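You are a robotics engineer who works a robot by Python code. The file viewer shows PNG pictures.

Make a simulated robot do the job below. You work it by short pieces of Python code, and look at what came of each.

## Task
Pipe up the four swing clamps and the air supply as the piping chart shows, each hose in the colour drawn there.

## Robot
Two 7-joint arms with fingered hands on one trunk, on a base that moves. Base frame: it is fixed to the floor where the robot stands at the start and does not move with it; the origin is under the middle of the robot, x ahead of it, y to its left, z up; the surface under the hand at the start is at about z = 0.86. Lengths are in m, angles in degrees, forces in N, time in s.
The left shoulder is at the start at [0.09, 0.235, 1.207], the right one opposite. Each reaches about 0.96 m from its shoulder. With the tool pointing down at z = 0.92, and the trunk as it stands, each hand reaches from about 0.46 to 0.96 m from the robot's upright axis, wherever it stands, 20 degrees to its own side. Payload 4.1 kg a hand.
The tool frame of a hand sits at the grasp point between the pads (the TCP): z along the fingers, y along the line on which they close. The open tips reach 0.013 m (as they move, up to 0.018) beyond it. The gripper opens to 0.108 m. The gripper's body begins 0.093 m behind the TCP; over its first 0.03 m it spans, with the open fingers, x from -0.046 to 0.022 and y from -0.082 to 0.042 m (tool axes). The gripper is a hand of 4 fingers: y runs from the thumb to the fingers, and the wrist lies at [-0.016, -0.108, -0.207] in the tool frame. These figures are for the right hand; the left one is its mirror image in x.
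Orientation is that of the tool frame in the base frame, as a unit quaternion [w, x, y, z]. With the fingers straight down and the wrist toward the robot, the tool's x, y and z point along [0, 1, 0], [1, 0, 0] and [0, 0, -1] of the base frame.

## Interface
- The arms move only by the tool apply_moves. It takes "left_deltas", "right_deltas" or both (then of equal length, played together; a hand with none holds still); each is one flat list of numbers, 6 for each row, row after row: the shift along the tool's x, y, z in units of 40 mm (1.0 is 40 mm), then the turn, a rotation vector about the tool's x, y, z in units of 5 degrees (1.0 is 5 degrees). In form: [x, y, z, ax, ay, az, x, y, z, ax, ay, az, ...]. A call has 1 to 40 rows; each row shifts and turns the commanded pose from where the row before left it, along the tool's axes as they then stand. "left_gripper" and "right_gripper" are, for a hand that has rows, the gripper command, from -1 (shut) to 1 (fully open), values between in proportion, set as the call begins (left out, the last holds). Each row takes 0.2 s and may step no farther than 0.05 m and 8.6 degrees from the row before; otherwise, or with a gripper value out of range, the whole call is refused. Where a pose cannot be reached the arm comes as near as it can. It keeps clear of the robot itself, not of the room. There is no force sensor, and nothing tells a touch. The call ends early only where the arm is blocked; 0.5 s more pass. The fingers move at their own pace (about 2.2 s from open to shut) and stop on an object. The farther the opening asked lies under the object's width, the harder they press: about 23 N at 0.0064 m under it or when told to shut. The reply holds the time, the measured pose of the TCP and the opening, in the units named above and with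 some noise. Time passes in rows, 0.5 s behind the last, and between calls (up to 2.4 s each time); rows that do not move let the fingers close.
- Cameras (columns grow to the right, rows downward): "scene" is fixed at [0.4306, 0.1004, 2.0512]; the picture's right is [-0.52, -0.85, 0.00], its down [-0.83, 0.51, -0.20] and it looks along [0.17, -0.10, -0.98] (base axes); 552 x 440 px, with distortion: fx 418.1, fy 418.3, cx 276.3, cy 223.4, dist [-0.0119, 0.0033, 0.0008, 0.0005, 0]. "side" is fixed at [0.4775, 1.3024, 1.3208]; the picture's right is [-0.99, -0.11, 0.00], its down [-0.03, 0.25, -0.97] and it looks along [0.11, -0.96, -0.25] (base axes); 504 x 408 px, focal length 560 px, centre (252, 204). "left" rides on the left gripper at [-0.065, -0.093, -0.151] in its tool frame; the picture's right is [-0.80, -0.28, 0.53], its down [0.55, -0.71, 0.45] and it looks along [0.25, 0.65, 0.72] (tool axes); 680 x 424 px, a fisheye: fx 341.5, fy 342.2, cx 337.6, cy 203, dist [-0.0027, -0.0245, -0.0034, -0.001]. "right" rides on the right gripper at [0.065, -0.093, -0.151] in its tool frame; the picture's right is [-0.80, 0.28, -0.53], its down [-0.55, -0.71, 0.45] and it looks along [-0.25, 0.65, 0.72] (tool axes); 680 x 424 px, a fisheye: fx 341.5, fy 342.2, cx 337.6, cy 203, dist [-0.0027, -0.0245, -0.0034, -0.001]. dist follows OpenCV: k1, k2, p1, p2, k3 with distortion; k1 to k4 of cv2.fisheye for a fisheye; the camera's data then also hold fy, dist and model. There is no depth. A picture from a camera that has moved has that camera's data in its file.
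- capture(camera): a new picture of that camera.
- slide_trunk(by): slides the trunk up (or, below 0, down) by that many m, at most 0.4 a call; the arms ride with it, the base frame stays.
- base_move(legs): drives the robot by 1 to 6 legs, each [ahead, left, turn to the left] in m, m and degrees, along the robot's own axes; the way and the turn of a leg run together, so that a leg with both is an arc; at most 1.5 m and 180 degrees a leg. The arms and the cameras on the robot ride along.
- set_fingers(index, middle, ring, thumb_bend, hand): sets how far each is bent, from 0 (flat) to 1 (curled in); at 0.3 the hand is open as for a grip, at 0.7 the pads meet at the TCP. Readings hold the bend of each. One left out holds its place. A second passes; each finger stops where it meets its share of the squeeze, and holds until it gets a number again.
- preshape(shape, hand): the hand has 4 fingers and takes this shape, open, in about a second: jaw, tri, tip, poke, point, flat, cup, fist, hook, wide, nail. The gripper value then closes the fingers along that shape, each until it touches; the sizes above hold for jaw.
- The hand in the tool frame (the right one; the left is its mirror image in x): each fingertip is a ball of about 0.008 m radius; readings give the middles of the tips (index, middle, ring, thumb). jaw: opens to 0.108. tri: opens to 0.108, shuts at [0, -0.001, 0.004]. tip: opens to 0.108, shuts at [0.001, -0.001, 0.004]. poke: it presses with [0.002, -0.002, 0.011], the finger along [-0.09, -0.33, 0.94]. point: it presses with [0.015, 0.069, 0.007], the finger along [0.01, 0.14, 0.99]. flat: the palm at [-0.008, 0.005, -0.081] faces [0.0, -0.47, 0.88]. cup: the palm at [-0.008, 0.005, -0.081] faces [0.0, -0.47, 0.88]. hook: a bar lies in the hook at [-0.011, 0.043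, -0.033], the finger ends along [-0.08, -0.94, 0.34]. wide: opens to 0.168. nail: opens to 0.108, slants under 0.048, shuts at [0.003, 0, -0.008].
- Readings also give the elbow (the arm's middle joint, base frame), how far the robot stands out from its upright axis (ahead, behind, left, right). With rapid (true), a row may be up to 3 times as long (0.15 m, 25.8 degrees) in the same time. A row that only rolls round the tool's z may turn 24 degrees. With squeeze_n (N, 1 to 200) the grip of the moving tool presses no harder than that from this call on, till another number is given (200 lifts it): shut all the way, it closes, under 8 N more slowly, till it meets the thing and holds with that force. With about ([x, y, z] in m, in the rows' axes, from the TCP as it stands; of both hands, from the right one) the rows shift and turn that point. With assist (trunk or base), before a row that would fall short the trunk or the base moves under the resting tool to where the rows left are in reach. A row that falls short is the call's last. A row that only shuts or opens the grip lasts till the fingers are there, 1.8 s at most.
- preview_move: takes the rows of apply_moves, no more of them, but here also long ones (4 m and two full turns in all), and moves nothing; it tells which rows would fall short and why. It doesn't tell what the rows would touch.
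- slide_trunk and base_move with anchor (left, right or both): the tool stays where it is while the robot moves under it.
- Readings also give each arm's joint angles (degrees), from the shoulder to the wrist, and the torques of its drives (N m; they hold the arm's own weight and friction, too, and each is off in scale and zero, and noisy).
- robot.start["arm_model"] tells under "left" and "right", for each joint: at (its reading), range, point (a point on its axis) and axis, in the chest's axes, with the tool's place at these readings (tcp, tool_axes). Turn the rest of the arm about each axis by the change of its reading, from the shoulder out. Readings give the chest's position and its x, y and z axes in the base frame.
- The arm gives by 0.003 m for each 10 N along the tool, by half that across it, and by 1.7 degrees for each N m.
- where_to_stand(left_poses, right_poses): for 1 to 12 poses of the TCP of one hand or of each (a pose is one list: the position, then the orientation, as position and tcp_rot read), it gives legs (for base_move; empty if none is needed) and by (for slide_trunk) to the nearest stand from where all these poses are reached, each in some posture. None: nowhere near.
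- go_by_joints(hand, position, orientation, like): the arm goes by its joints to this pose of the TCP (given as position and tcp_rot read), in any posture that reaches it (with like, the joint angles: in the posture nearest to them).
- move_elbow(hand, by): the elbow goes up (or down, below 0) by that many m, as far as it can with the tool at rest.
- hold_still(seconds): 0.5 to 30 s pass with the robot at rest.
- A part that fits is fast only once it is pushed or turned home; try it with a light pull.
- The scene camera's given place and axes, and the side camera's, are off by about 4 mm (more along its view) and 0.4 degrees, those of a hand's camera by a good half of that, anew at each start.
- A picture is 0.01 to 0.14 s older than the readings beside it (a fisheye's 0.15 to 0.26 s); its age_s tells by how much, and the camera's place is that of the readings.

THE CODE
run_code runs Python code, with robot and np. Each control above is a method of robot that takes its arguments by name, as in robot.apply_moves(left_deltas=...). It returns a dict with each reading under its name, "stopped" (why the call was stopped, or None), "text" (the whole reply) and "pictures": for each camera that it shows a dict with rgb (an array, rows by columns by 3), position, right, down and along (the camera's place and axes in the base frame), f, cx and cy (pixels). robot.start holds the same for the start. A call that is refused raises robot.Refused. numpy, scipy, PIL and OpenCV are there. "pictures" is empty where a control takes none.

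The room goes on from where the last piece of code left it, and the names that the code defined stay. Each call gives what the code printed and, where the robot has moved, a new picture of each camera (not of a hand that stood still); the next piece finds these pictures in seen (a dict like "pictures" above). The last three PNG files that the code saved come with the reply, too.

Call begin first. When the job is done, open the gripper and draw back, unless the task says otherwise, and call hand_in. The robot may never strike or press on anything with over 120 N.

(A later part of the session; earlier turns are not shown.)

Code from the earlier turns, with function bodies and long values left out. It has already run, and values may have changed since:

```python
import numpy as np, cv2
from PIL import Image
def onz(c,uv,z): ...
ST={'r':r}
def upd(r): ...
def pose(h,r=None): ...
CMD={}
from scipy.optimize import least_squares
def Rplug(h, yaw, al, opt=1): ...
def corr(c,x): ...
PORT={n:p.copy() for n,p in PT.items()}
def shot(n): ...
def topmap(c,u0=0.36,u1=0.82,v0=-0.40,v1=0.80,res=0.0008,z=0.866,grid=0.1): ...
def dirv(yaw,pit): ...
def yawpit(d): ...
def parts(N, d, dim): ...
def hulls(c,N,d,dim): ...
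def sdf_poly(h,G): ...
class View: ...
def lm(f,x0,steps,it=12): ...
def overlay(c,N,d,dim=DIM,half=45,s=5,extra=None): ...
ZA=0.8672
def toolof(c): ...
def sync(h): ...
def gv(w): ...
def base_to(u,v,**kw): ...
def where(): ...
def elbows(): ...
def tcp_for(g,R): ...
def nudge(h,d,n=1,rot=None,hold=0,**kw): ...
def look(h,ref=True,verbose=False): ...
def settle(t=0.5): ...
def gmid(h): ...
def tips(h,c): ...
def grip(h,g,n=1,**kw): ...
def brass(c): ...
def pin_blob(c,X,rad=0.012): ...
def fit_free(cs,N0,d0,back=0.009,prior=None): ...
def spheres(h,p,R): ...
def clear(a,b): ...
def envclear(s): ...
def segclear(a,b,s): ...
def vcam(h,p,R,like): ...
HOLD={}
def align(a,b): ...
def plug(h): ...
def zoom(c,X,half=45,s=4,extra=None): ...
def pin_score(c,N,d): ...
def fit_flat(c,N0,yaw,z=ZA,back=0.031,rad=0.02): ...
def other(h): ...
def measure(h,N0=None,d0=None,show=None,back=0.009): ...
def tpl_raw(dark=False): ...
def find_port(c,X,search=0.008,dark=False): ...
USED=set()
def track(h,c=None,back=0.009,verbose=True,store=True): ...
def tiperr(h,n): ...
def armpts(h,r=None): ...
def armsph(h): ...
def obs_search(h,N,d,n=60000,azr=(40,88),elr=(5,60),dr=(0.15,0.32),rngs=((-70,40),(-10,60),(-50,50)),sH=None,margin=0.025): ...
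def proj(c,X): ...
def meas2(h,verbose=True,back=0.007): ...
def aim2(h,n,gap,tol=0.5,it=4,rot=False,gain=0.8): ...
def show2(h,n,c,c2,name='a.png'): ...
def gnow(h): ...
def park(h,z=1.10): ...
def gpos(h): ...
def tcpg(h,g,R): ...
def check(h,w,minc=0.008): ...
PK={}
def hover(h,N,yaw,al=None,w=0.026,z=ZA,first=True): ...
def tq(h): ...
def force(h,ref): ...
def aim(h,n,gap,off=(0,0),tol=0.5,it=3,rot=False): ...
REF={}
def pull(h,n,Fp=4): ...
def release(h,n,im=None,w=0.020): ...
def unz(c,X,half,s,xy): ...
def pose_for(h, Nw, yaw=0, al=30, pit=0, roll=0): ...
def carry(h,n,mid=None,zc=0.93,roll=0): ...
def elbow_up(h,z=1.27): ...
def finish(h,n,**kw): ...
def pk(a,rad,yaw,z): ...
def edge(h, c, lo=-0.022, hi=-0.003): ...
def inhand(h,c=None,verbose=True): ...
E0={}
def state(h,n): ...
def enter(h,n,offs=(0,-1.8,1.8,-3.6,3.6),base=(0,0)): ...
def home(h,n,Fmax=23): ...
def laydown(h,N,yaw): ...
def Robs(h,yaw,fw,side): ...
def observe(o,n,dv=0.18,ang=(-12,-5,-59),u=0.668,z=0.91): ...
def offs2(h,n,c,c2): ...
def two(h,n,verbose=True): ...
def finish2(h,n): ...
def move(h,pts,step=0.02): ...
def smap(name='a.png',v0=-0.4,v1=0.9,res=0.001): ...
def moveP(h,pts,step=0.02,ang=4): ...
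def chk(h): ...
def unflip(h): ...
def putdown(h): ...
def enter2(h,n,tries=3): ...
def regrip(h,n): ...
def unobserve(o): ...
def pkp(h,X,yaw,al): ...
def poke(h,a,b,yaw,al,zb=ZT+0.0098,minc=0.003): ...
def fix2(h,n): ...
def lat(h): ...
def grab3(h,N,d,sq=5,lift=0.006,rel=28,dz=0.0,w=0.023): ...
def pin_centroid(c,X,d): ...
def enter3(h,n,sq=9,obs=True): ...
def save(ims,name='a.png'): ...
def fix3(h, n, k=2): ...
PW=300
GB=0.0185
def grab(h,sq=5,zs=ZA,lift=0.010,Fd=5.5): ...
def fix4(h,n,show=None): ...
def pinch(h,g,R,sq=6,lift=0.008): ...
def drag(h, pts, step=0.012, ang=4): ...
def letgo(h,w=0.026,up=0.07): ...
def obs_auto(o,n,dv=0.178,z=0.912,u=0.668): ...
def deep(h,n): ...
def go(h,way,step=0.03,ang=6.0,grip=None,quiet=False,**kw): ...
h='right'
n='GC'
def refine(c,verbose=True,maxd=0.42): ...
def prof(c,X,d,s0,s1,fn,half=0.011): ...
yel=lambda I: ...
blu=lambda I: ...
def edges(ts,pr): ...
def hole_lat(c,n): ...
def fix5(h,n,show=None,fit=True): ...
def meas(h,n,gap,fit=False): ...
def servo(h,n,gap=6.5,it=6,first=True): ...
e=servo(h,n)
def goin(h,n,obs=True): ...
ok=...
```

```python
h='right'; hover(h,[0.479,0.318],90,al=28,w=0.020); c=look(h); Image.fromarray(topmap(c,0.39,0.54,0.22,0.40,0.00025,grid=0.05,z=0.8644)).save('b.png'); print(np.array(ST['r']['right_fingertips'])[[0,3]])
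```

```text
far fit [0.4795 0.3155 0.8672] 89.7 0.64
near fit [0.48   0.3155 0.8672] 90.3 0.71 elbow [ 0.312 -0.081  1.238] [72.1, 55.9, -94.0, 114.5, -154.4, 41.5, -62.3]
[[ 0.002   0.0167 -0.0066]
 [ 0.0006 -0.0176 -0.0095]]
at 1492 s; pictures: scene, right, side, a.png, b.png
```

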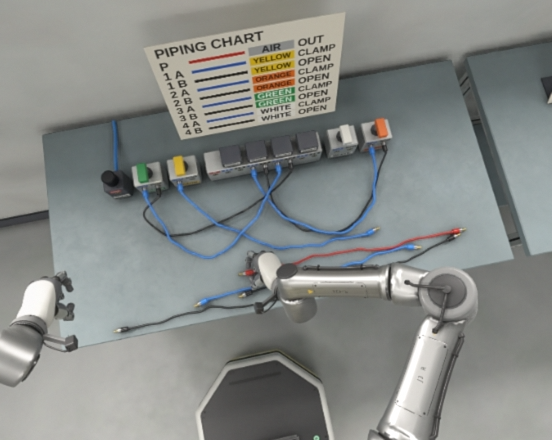

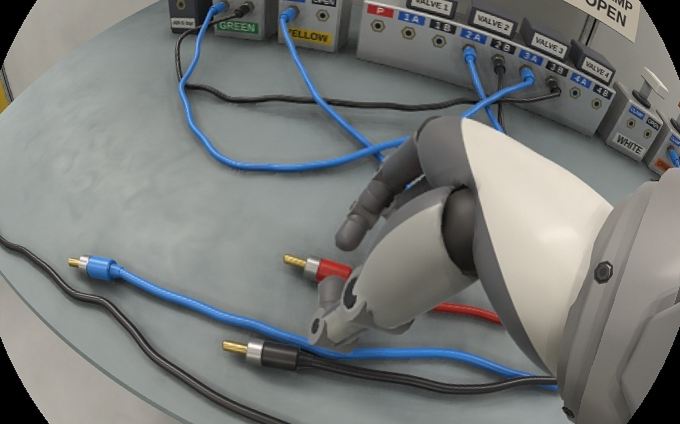

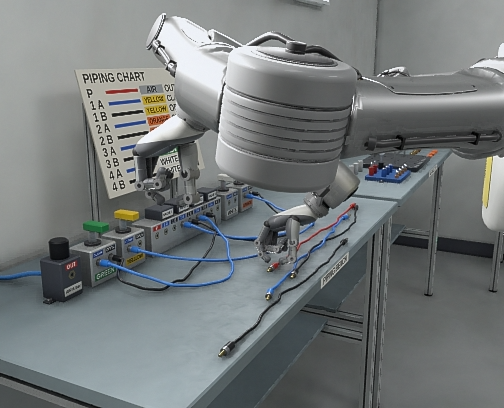

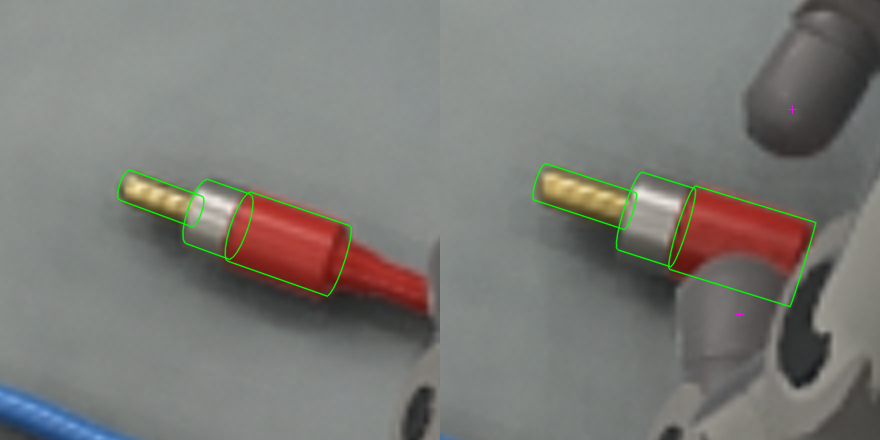

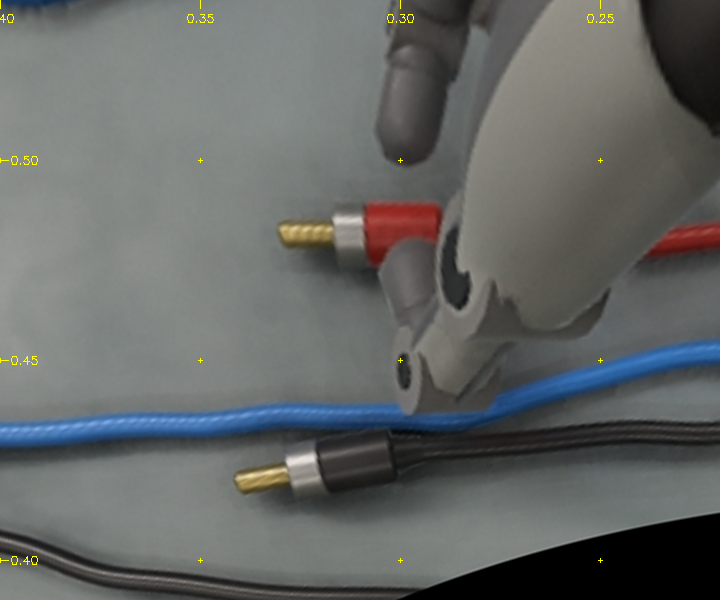

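```python
N,yaw,al=PK[h]; g=N-dirv(yaw,0)*GB; R=Rplug(h,yaw-5,22); look(h)
go(h,[(tcpg(h,g+[0.001,-0.002,0.012],R),R),(tcpg(h,g+[0.001,-0.002,0.0068],R),R)],step=0.005,quiet=True); settle(); look(h)
go(h,[(tcpg(h,g+[0.011,-0.002,0.0062],R),R),(tcpg(h,g+[0.018,-0.002,0.004],R),R)],step=0.003,quiet=True); settle(); c=look(h)
N2,yaw2,q=fit_flat(c,N+[0.018,0,0],yaw-10,back=0.012,rad=0.015); print(N2,yaw2,q,gpos(h)); save([overlay(c,N2,dirv(yaw2,0),half=60,s=4,extra=tips(h,c))])
```

```text
[0.4949 0.3158 0.8672] 85.26137132516416 0.73 [0.4976 0.2952 0.8723]
at 1496 s; pictures: scene, right, side, a.png
```

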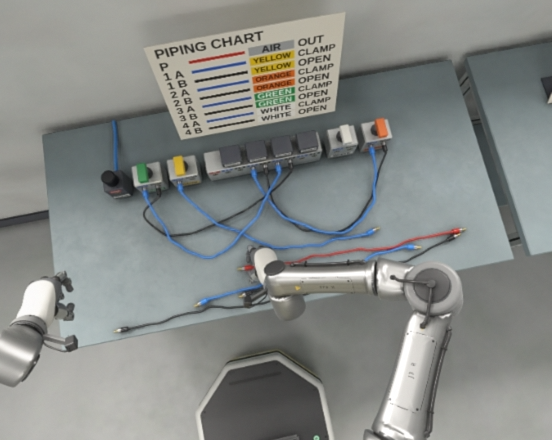

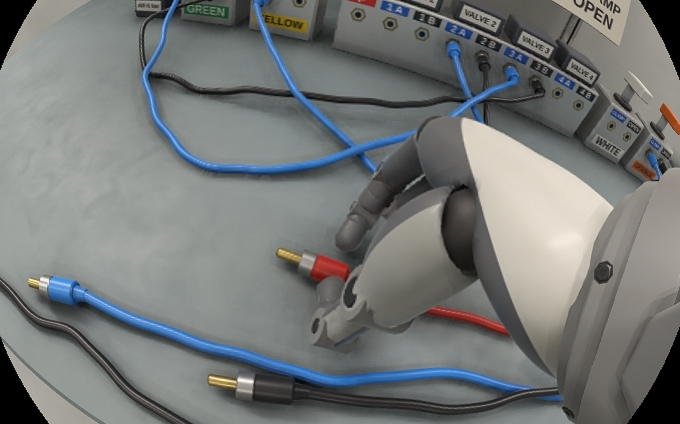

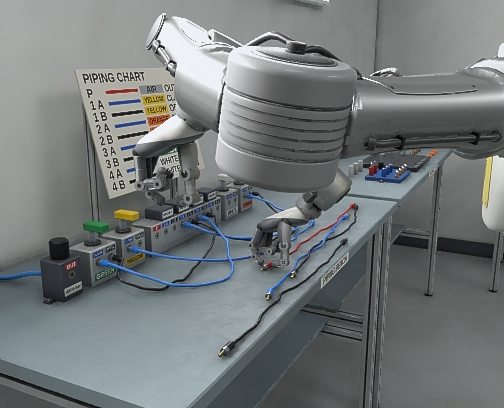

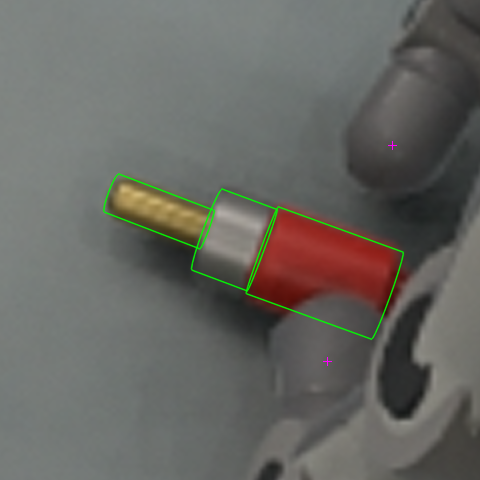

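```python
PK[h]=(N2+[0.0015,0,0],yaw2,31); q=grab(h,sq=7)
if q>0.45 and ST['r'][h+'_grip_width']>0.008:
    look(h); N_,d_=plug(h); go(h,[pose_for(h,[0.505,0.345,0.897],85,31)],step=0.01,quiet=True)
    base_to(-0.02,0.76); c=look(h); inhand(h,c); print(plug(h)[0]); smap('a.png',res=0.001)
```

```text
down [0.6 1.6 1.8] F [ 0.1 -0.4 -6.1]
shut w 0.0126 [1.1 0.6 0.8]
inhand ahead,y,up mm [17.6 -1.  -0.1] yaw,pit [-0.8 -0.1] iou 0.7 w 0.0115 edge [-7.6  1.5]
base [-0.022  0.755  0.5  ]
inhand ahead,y,up mm [17.6 -0.8 -0.1] yaw,pit [-0. -0.] iou 0.77 w 0.0117 edge [-7.8  1.3]
[0.5617 0.714  0.897 ]
at 1508 s; pictures: scene, right, left, side, b.png, a.png
```

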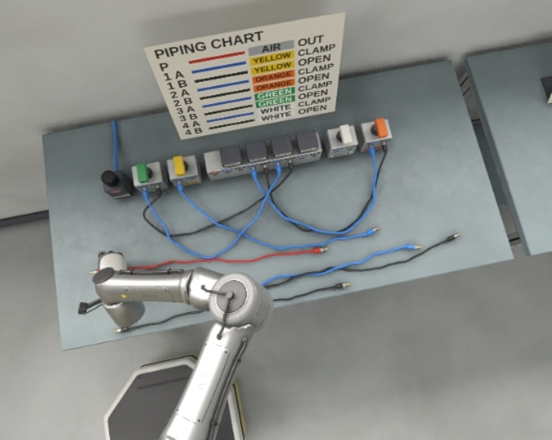

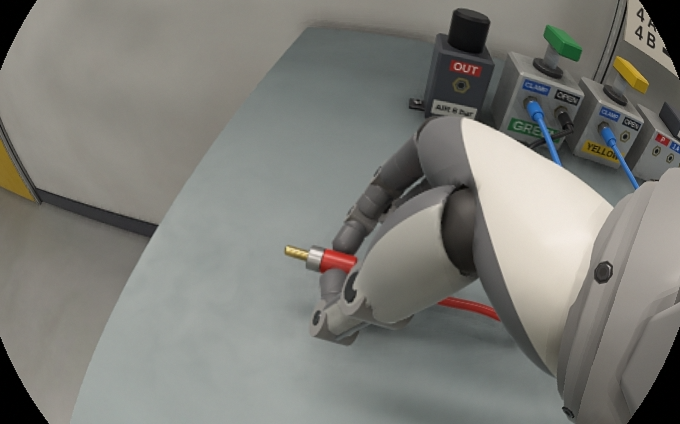

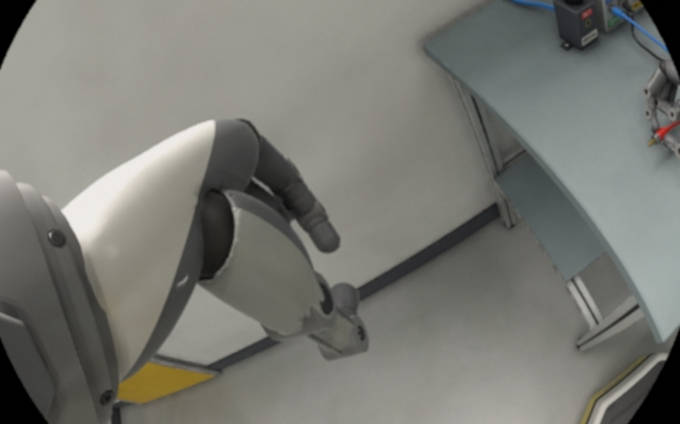

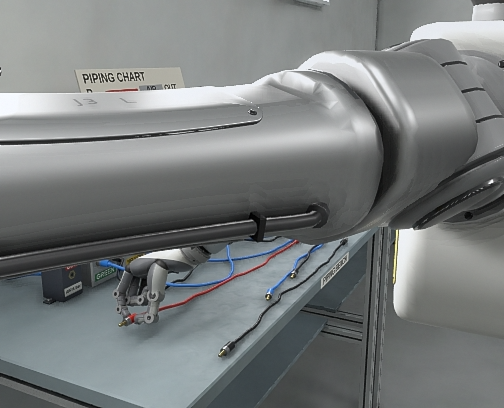

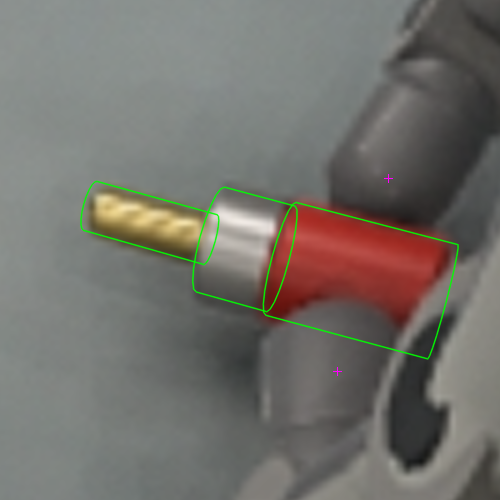

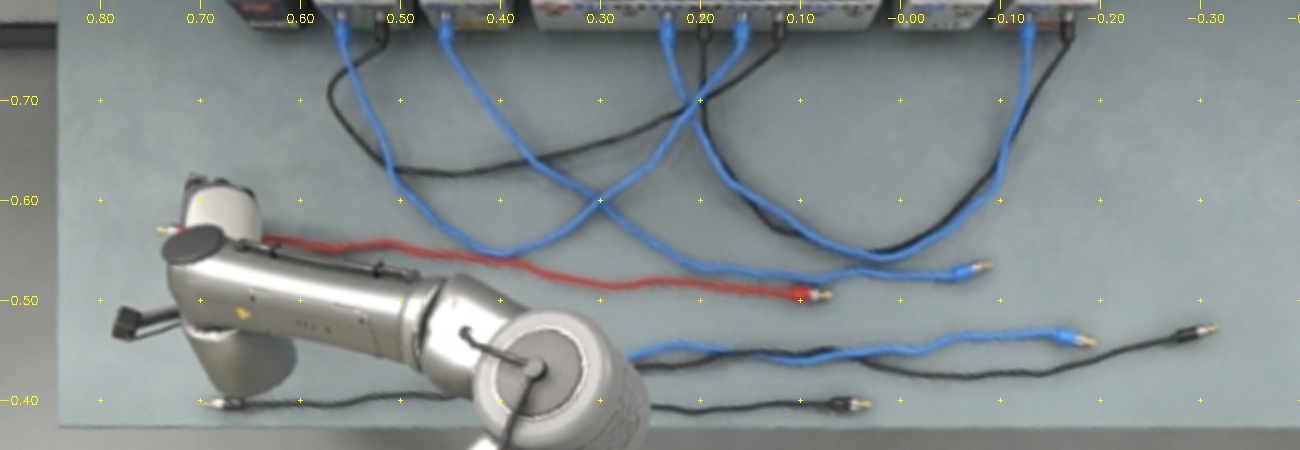

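```python
n='AIR'
carry(h,n,mid=[[0.64,0.70,0.91,55],[0.70,0.66,0.925,20]],zc=0.922,roll=15)
aim(h,n,0.009,rot=True,it=1); obs_auto('left',n); c,c2,q=fix2(h,n); c,c2,e,L_=meas(h,n,8,fit=True); show2(h,n,c,c2,'a.png'); print(c.get('ports'),c2.get('ports'))
```

```text
right no ports
inhand ahead,y,up mm [16.9 -1.4 -0.2] yaw,pit [-4.8 -0.4] iou 0.82 w 0.0107 edge [-8.   1.6]
tip [-10.5   5.    1.2] [0.427 0.409 1.186] [70.4, 33.3, -72.1, 72.8, -136.5, 87.5, -19.5]
  aim 1 [-10.1  -0.6   0.2] [ 0.  -0.2]
observer (-12, -5, -59) 0.13 [0.298 1.121 0.998] [34.9, 26.0, -25.7, 64.5, -88.0, 49.0, -172.3]
inhand ahead,y,up mm [17.  -1.7 -0.3] yaw,pit [-8.2 -0.7] iou 0.79 w 0.0107 edge [-7.8  1.5]
 fix2 along ray mm -1.6 two [1.2 1.7] q 0.79 0.37
 fix2 along ray mm -0.1 two [1.2 1.7] q 0.79 0.35
 fix5 tip [-10.4   1.5   1.6] dir [ 1.4 -1.2] prof [0.3 0.6] 6.4/0.52 9.2/0.35 w 0.0107
   hole [(-3.56, 0.01), (0.05, 0.35)] e [-2.4  1.5  1.5] lat [-1.    0.74]
None None
at 1518 s; pictures: scene, right, left, side, c.png, a.png
```

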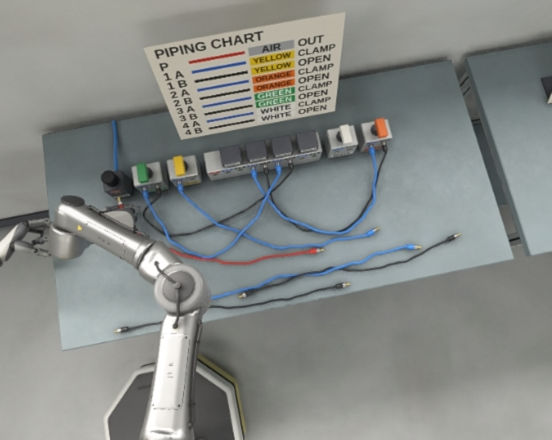

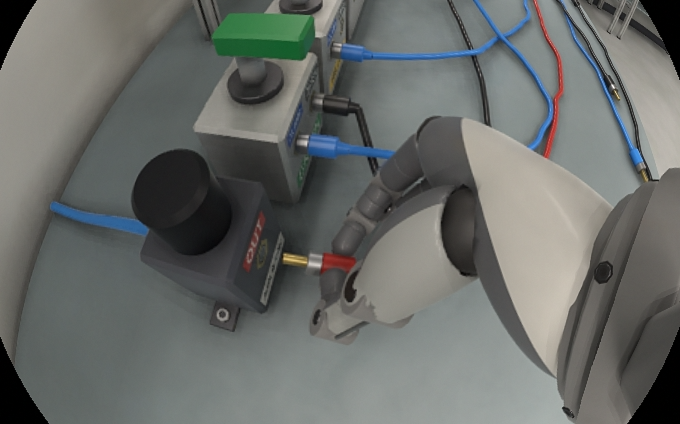

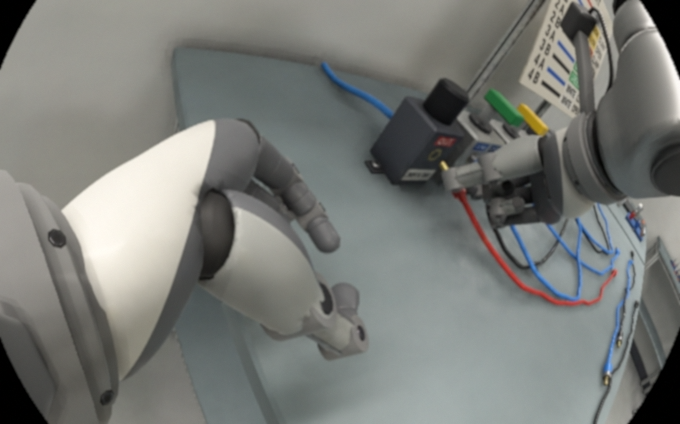

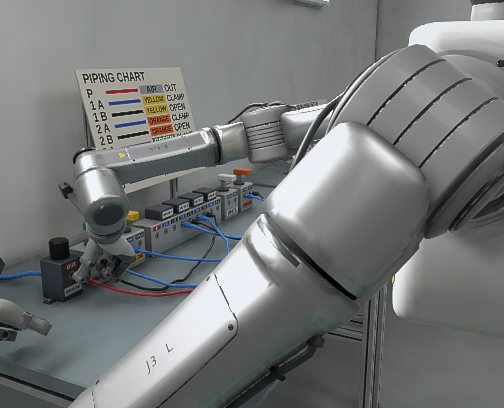

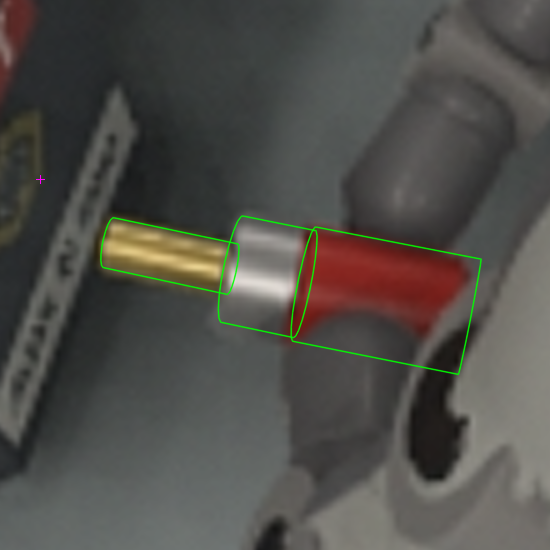

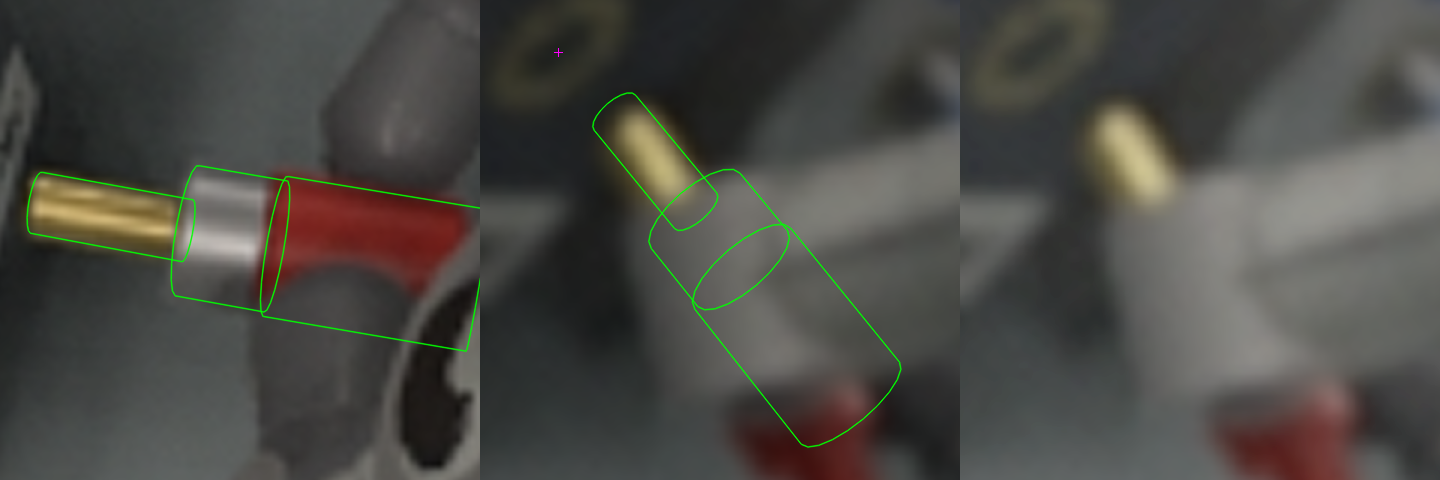

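```python
def ring_uv(c,n,dbg=None):
    X=PORT[n]; uv=proj(c,X)[0]; px=c['f']/np.linalg.norm(X-c['position']); r=int(0.016*px)+2; x0,y0=int(uv[0])-r,int(uv[1])-r
    if x0<0 or y0<0 or x0+2*r>680 or y0+2*r>424: return None
    s=6; I=cv2.resize(c['rgb'][y0:y0+2*r,x0:x0+2*r].astype(np.float32),None,fx=s,fy=s,interpolation=cv2.INTER_CUBIC); I=cv2.GaussianBlur(I,(0,0),3)
    Y=np.minimum(I[...,0],I[...,1])-I[...,2]; pin=cv2.dilate((Y>38).astype(np.uint8),np.ones((int(4.0e-3*px*s),)*2,np.uint8)); Y=Y-np.median(Y); Y[pin>0]=0; Y[(I[...,0]-I[...,1])>14]=0
    m=(Y>0.5*np.percentile(Y,98.5)).astype(np.uint8); nl,lab,st,ce=cv2.connectedComponentsWithStats(cv2.dilate(m,np.ones((9,9),np.uint8)))
    if nl<2: return None
    k=1+st[1:,4].argmax(); pts=np.argwhere((lab==k)&(m>0))[:,::-1].astype(np.int32); hull=cv2.convexHull(pts); M=cv2.moments(hull)
    if M['m00']<1: return None
    cx,cy=M['m10']/M['m00'],M['m01']/M['m00']
    if dbg is not None:
        im=cv2.resize(c['rgb'][y0:y0+2*r,x0:x0+2*r],None,fx=s,fy=s,interpolation=cv2.INTER_CUBIC); im=np.clip(im*2.0,0,255).astype(np.uint8); cv2.polylines(im,[hull],True,(0,255,0),1); cv2.drawMarker(im,(int(cx),int(cy)),(255,0,255),0,9); dbg.append(im)
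    return np.array([x0+(cx+0.5)/s-0.5,y0+(cy+0.5)/s-0.5])
dbg=[]; c=shot(h); c2=shot('left')
for cc in(c,c2): print(ring_uv(cc,n,dbg),proj(cc,PORT[n])[0],find_port(cc,PORT[n],0.009,True))
save(dbg)
```

```text
[261.5079 253.3752] [266.867  251.6655] (array([0.7687, 0.6228, 0.9168]), 0.5058125257492065)
[434.4502 154.1668] [434.3217 154.7325] (array([0.7687, 0.6189, 0.9097]), 0.7882335782051086)
at 1518 s; pictures: a.png
```

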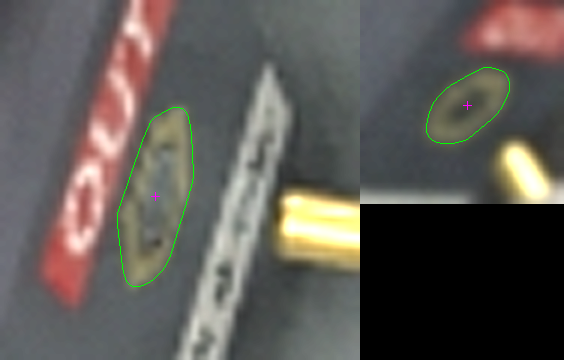

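```python
_refine1=refine
def refine(c,verbose=True,maxd=0.42):
    d=PORT['AIR']-c['position']
    if 'AIR' not in USED and np.linalg.norm(d)<0.32 and d[0]/np.linalg.norm(d)>0.1:
        uv=ring_uv(c,'AIR')
        if uv is not None and np.linalg.norm(uv-proj(c,PORT['AIR'])[0])<0.005*c['f']/np.linalg.norm(d):
            f=lambda x:np.r_[(proj(corr(c,x),PORT['AIR'])[0]-uv)/0.03,x[:3]/0.0012,x[3:]/0.0013]
            s=least_squares(f,np.zeros(6),x_scale=0.001); c2=corr(c,s.x); c2['ports']=['AIR ring']; return c2
    return _refine1(c,verbose,maxd)
_hole1=hole_lat
def hole_lat(c,n):
    t,m,q=_hole1(c,n)
    return (t,0.0,1.0) if n=='AIR' and c.get('ports')==['AIR ring'] else (t,m,q)
e=servo(h,n,gap=8.0); print(e,look(h).get('ports'),look('left').get('ports'))
```

```text
fix5 tip [-12.8  -0.5   0.6] dir [ 0.5 -1.8] prof [-0.5 -1.4] 6.4/0.52 8.7/0.30 w 0.0107
   hole [(0.0, 1.0), (0.19, 0.33)] e [-4.8 -0.6  0.4] lat [0.66 0.59]
 fix5 tip [-10.2   4.2   9.2] dir [ 0.5 -1.9] prof [2.7 8.1] 5.6/0.01 6.4/0.02 w 0.0001
   hole [(0.0, 1.0), (0.32, 0.35)] e [-2.2  4.1  8.7] lat [-1.47  6.05]
Traceback (most recent call last):
  File "code175", line 15, in <module>
    e=servo(h,n,gap=8.0); print(e,look(h).get('ports'),look('left').get('ports'))
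  File "code167", line 24, in servo
    if np.abs(e[1:]).max()>7: raise Exception('big offset')
                              ^^^^^^^^^^^^^^^^^^^^^^^^^^^^^
Exception: big offset
at 1521 s; pictures: scene, right, side
```

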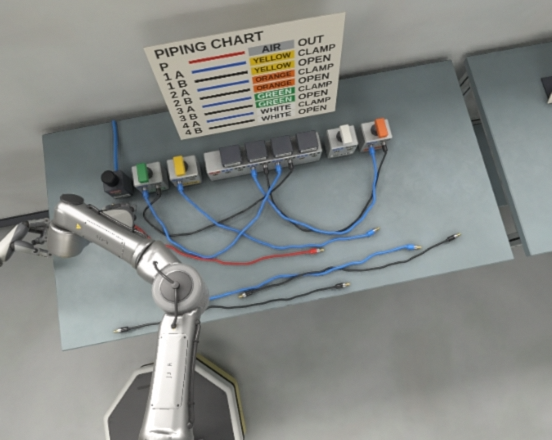

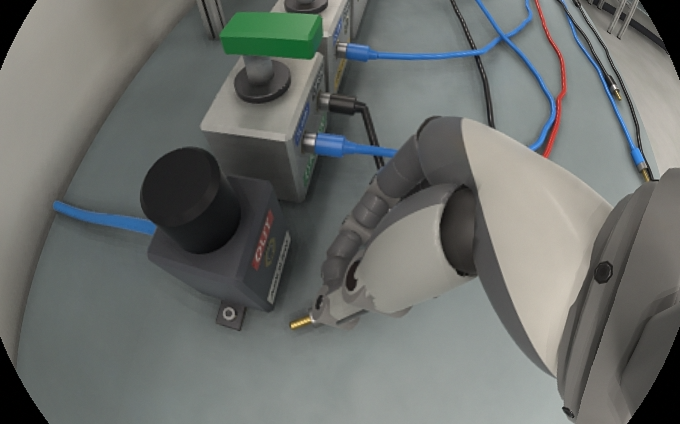

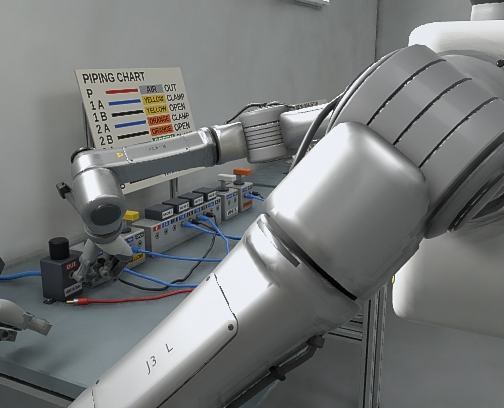

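```python
c=look(h); X=onz(c,np.array([[300,323.]]),ZA)[0]; print(X)
p,R=CMD[h]; go(h,[(p+[-0.03,-0.01,0.025],R)],step=0.012,quiet=True,grip=gv(0.021)); settle(); c=look(h); c2=look('left')
N,yaw,q=fit_flat(c,X-dirv(40,0)*0.007,40); print(N,yaw,q); r_=fit_free([c,c2],N,dirv(yaw,0),back=0.02); print(r_[0],yawpit(r_[1]))
save([overlay(c,N,dirv(yaw,0),half=55,s=4),overlay(c2,N,dirv(yaw,0),half=44,s=5)])
R=Rplug(h,yaw,31); print(envclear(spheres(h,tcpg(h,N-dirv(yaw,0)*GB,R),R)).round(3),clear(spheres(h,tcpg(h,N-dirv(yaw,0)*GB,R),R),np.vstack([spheres('left',*CMD['left']),armsph('left')])))
```

```text
[0.7488 0.6486 0.8672]
[0.7433 0.6442 0.8672] 34.016683248021096 0.66
[0.7431 0.644  0.8669] (np.float64(33.618224338889675), np.float64(-2.359433838952168))
[-0.003 -0.003  0.004  0.018  0.027 -0.001  0.015  0.039  0.016  0.013  0.026  0.04   0.064  0.084  0.096  0.105  0.128] 0.11879898202752089
at 1523 s; pictures: scene, right, side, a.png
```

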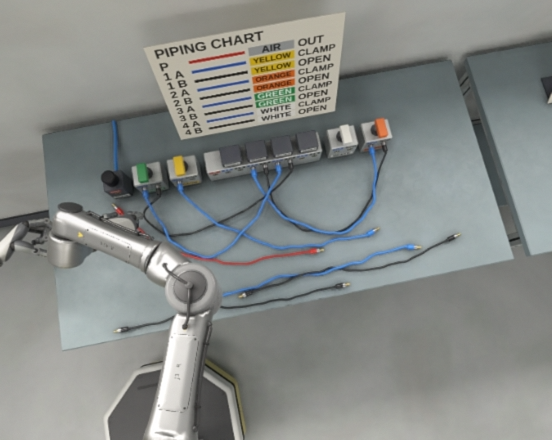

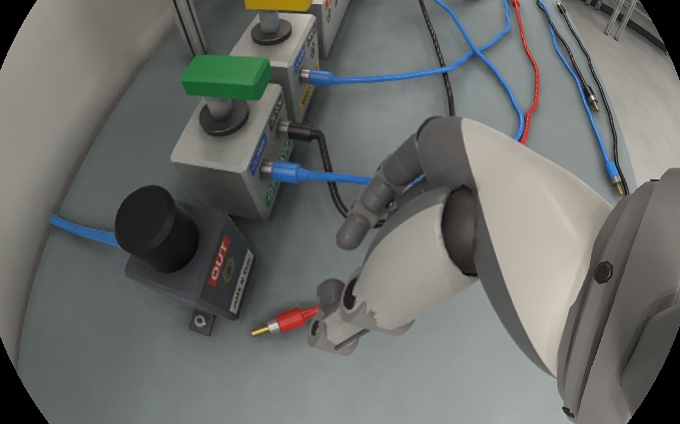

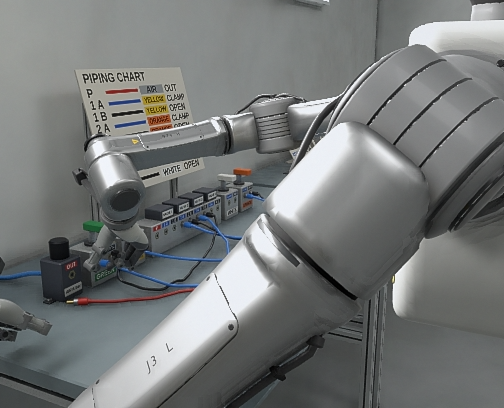

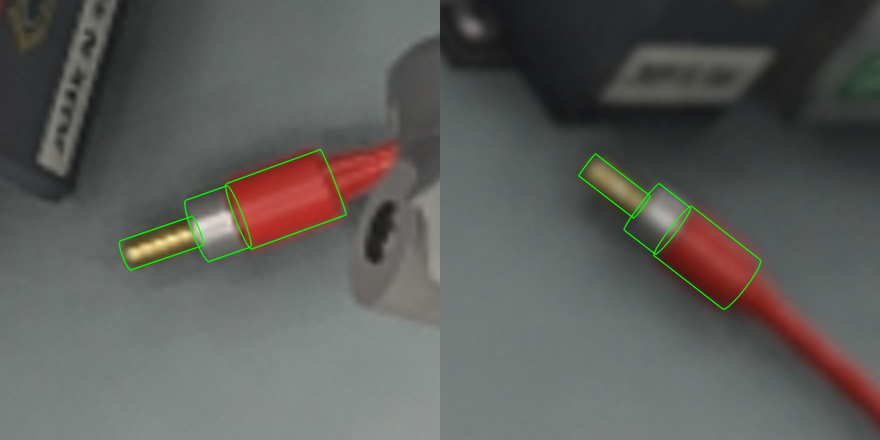

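```python
def sink(h,c=None):
    c=c or look(h,False); h0=HOLD[h]; c,q=track(h,c,verbose=False); n_,d_=HOLD[h]; HOLD[h]=h0; p,R=toolof(c)
    f=np.array(ST['r'][h+'_fingertips']); mid=(f[0]+f[3])/2; cam=R.T@(c['position']-p); t=np.cross(n_-cam,d_); t/=np.linalg.norm(t); t*=np.sign(t[1])
    up=np.cross(d_,[0,1,0]); up*=-np.sign(up[2]); s=(n_-mid)@t/(up@t)
    print('  sink %.1f mm, w %.4f, tips'%(s*1000,ST['r'][h+'_grip_width']),(f[[0,3]]*1000).round(1).tolist(),'iou',round(q,2)); return s*1000,q
hover(h,N,yaw,al=30,w=0.021,first=False)
q=grab(h,sq=8,Fd=7.5); sink(h)
```

```text
near fit [0.7434 0.6441 0.8672] 34.4 0.62 elbow [0.424 0.393 1.201] [72.0, 36.7, -83.3, 80.9, -146.8, 72.6, -38.8]
down [0.1 0.6 2.2] F [ 2.   1.  -9.9]
shut w 0.0126 [1.1 0.8 0.4]
inhand ahead,y,up mm [18.  -0.4 -0.1] yaw,pit [-1.8 -0.2] iou 0.63 w 0.0112 edge [-7.4  1.5]
  sink -2.5 mm, w 0.0112, tips [[2.9, 12.9, -8.0], [1.2, -13.0, -9.0]] iou 0.65
at 1533 s; pictures: scene, right, side, a.png, b.png
```

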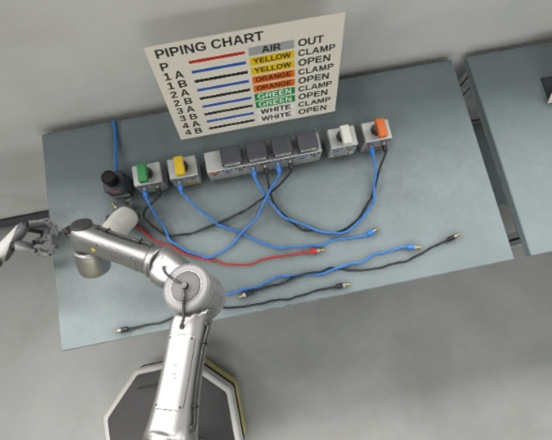

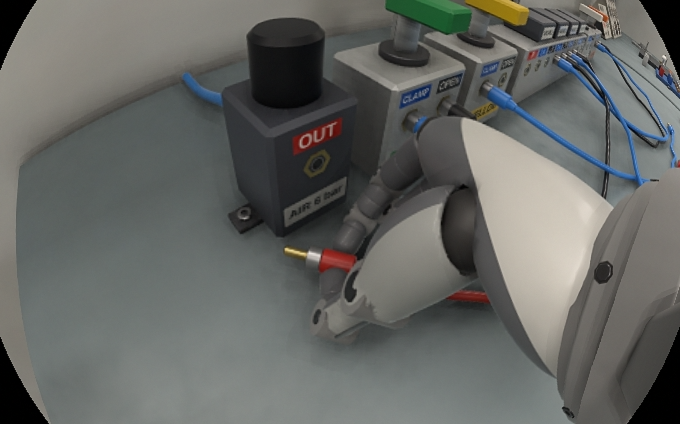

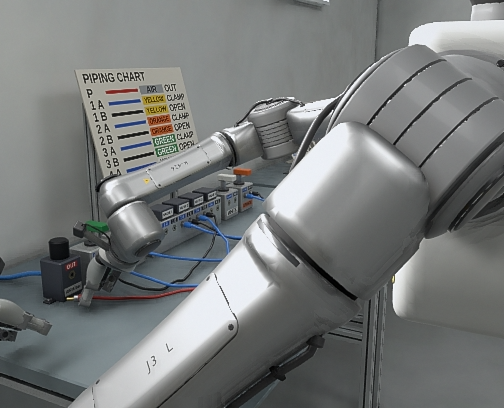

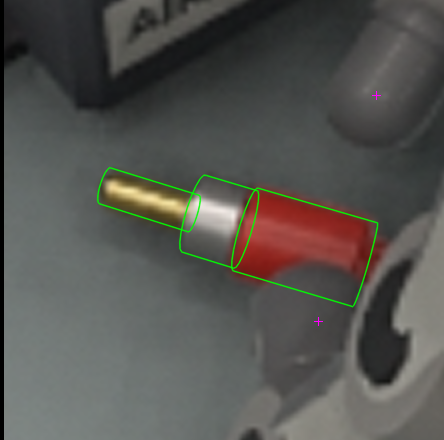

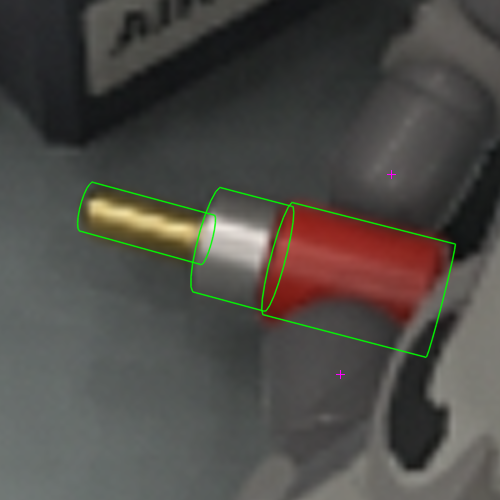

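```python
look(h); N_,d_=plug(h); y0=yawpit(d_)[0]; t=PORT[n]
go(h,[pose_for(h,[0.738,0.635,0.905],y0,30)],step=0.012,quiet=True); settle(); s,q=sink(h)
go(h,[pose_for(h,t+[-0.0235,0,0],0,30,roll=3)],step=0.012,ang=5,quiet=True); settle(); s,q=sink(h)
if q>0.4 and s>-5.5:
    c=look(h); inhand(h,c); c,c2,q=fix2(h,n); e=servo(h,n,gap=8.0,it=4); print(e); sink(h)
```

```text
sink -2.3 mm, w 0.0112, tips [[2.9, 12.9, -8.0], [1.2, -13.0, -9.0]] iou 0.69
  sink -2.4 mm, w 0.0105, tips [[3.2, 12.0, -7.8], [1.2, -13.0, -9.0]] iou 0.77
inhand ahead,y,up mm [17.9 -0.9 -0.1] yaw,pit [-3.2 -0.3] iou 0.77 w 0.0105 edge [-8.4  1.5]
inhand ahead,y,up mm [17.8 -1.4 -0.2] yaw,pit [-3.2 -0.3] iou 0.74 w 0.0105 edge [-8.2  1.6]
 fix2 along ray mm -2.5 two [1.5 1.3] q 0.74 0.4
 fix2 along ray mm -0.2 two [1.5 1.4] q 0.74 0.4
 fix5 tip [-10.9   1.9   2.2] dir [2.8 5.8] prof [0.2 0.1] 6.3/0.54 8.9/0.42 w 0.0105
   hole [(0.0, 1.0), (-0.1, 0.35)] e [-2.9  2.   2.3] lat [-0.7   1.19]
 fix5 tip [-8.8  0.4 -0.7] dir [2.8 5.7] prof [-0.2 -1.1] 6.2/0.54 9.2/0.41 w 0.0098
   hole [(0.0, 1.0), (0.02, 0.38)] e [-0.8  0.3 -0.7] lat [-0.64 -0.81]
 fix5 tip [-8.7 -0.8 -3.9] dir [2.9 5.8] prof [-0.3 -3.3] 6.5/0.53 8.9/0.40 w 0.0091
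   hole [(0.0, 1.0), (0.16, 0.32)] e [-0.7 -0.9 -4.2] lat [-1.13 -3.35]
 fix5 tip [-7.1  1.2  1.3] dir [2.8 5.7] prof [1.  0.5] 6.2/0.54 8.9/0.45 w 0.009
   hole [(0.0, 1.0), (0.43, 0.52)] e [0.9 0.8 0.6] lat [-0.48  0.18]
0.8480643883619337
  sink -8.8 mm, w 0.0090, tips [[3.4, 11.6, -6.6], [2.7, -12.2, -9.3]] iou 0.77
at 1545 s; pictures: scene, right, side, e.png
```

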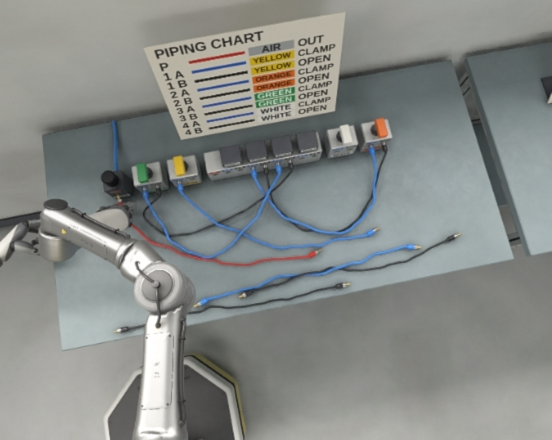

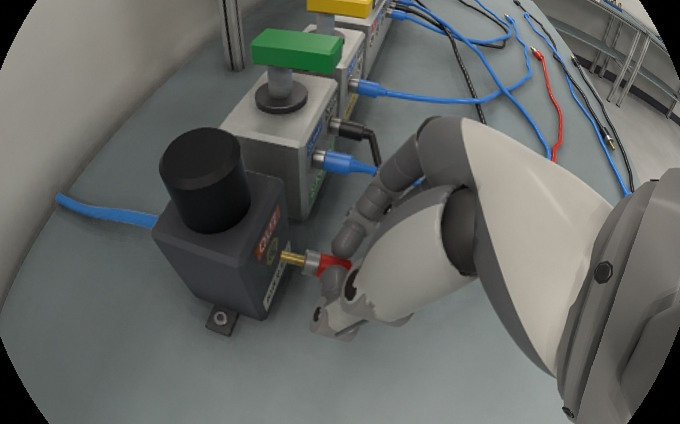

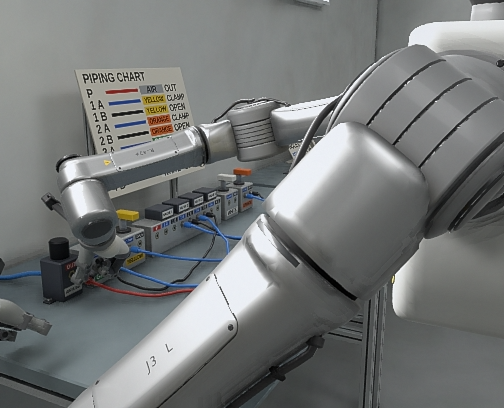

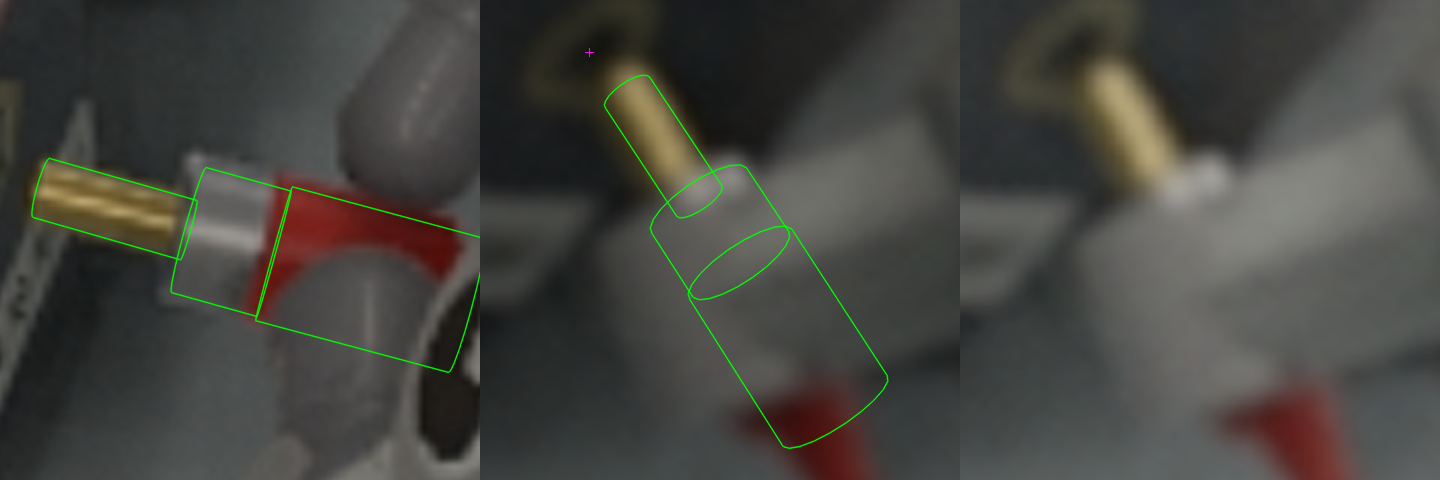

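```python
look(h); p,R=CMD[h]; N_,d_=plug(h); dz=ZA+0.002-N_[2]
go(h,[(p+[-0.008,0.003,-0.008],R),(p+[-0.014,0.008,dz+0.001],R)],step=0.006,quiet=True); settle(); s,q=sink(h); print(gpos(h),plug(h)[0])
grip(h,gv(0.021),2); settle(); look(h); p,R=CMD[h]; go(h,[(p+[0,0,0.012],R)],step=0.006,quiet=True); settle(); c=look(h)
N,yaw,q=fit_flat(c,[0.732,0.628],10,back=0.012); print(N,yaw,q); save([overlay(c,N,dirv(yaw,0),half=55,s=4,extra=tips(h,c))])
```

```text
sink -8.0 mm, w 0.0074, tips [[3.1, 11.1, -8.1], [2.7, -12.2, -9.3]] iou 0.7
[0.7182 0.6249 0.8744] [0.7359 0.6289 0.8718]
no pin seen
[0.732  0.628  0.8672] 10 0
at 1551 s; pictures: scene, right, side, a.png
```

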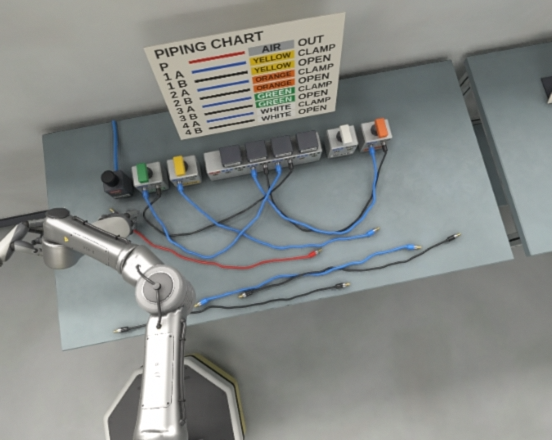

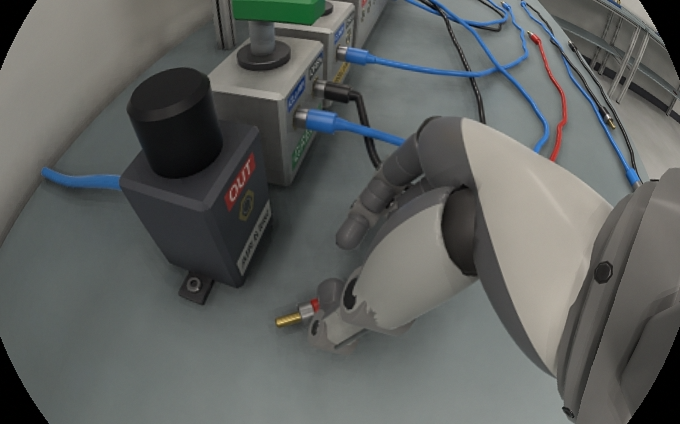

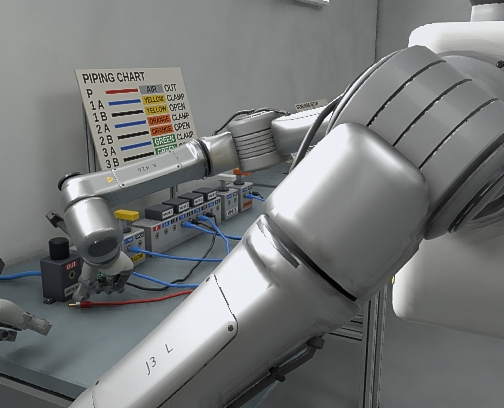

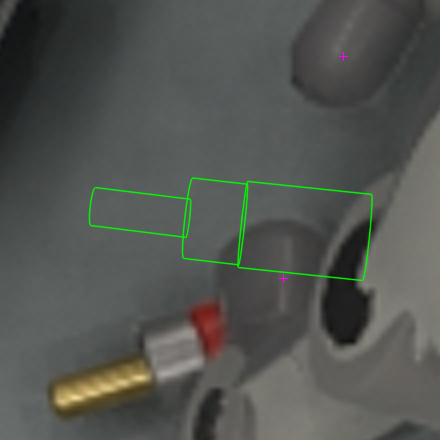

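```python
p,R=CMD[h]; go(h,[(p+[0,0,0.012],R)],step=0.006,quiet=True); settle(); c=look(h); X=onz(c,pin_blob(c,np.array([0.742,0.652,ZA]),0.025),ZA)[0]
N,yaw,q=fit_flat(c,X-dirv(34,0)*0.007,34,back=0.012); print(N,yaw,q)
hover(h,N,yaw,al=30,w=0.021,first=False); q=grab(h,sq=8,Fd=6,lift=0.008); sink(h)
look(h); go(h,[pose_for(h,[0.735,0.622,0.876],0,30,roll=3)],step=0.012,ang=5,quiet=True); settle(); print('turned'); sink(h)
settle(3); print('held 3 s'); sink(h)
for k in range(2): nudge(h,[0.001,0.001*(-1)**k,0.001],n=2); settle(); print('nudge'); sink(h)
def dith(zero):
    p,R=pose(h); r1=list(R.T@np.array([-0.003,0,0])/0.04)+[0,0,0]; r2=list(R.T@np.array([0.0015,0,0])/0.04)+[0,0,0]
    upd(robot.apply_moves(**{h+'_deltas':[float(x) for x in r1+[0]*6*zero+r2+r2]})); settle()
for k in range(2): dith(0); print('dither'); sink(h)
for k in range(2): dith(1); print('dither+zero row'); sink(h)
```

```text
[0.7305 0.6521 0.8672] 36.51662123115641 0.73
near fit [0.7303 0.6523 0.8672] 36.6 0.63 elbow [0.426 0.388 1.203] [72.6, 37.6, -84.5, 83.6, -146.6, 72.1, -38.5]
down [-0.1 -0.3  2.2] F [ 1.2 -0.9 -6.3]
shut w 0.0112 [ 0.3 -1.2  1.1]
inhand ahead,y,up mm [19.3 -0.8 -0.1] yaw,pit [-1.8 -0.2] iou 0.68 w 0.0115 edge [-7.6  1.4]
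  sink -1.0 mm, w 0.0115, tips [[1.6, 11.5, -7.5], [1.4, -13.7, -8.8]] iou 0.65
turned
  sink -2.3 mm, w 0.0086, tips [[3.0, 11.7, -7.0], [0.6, -13.1, -8.9]] iou 0.71
held 3 s
  sink -2.3 mm, w 0.0082, tips [[3.0, 11.7, -7.0], [0.6, -13.1, -8.9]] iou 0.71
nudge
  sink -2.4 mm, w 0.0082, tips [[3.0, 11.7, -7.0], [0.6, -13.1, -8.9]] iou 0.73
nudge
  sink -2.3 mm, w 0.0082, tips [[3.0, 11.7, -7.0], [0.6, -13.1, -8.9]] iou 0.68
dither
  sink -2.3 mm, w 0.0082, tips [[3.0, 11.7, -7.0], [0.6, -13.1, -8.9]] iou 0.72
dither
  sink -2.4 mm, w 0.0082, tips [[3.0, 11.7, -7.0], [0.6, -13.1, -8.9]] iou 0.67
dither+zero row
  sink -2.5 mm, w 0.0082, tips [[3.0, 11.7, -7.0], [0.6, -13.1, -8.9]] iou 0.68
dither+zero row
  sink -2.4 mm, w 0.0082, tips [[3.0, 11.7, -7.0], [0.6, -13.1, -8.9]] iou 0.69
at 1575 s; pictures: scene, right, side, a.png, b.png
```

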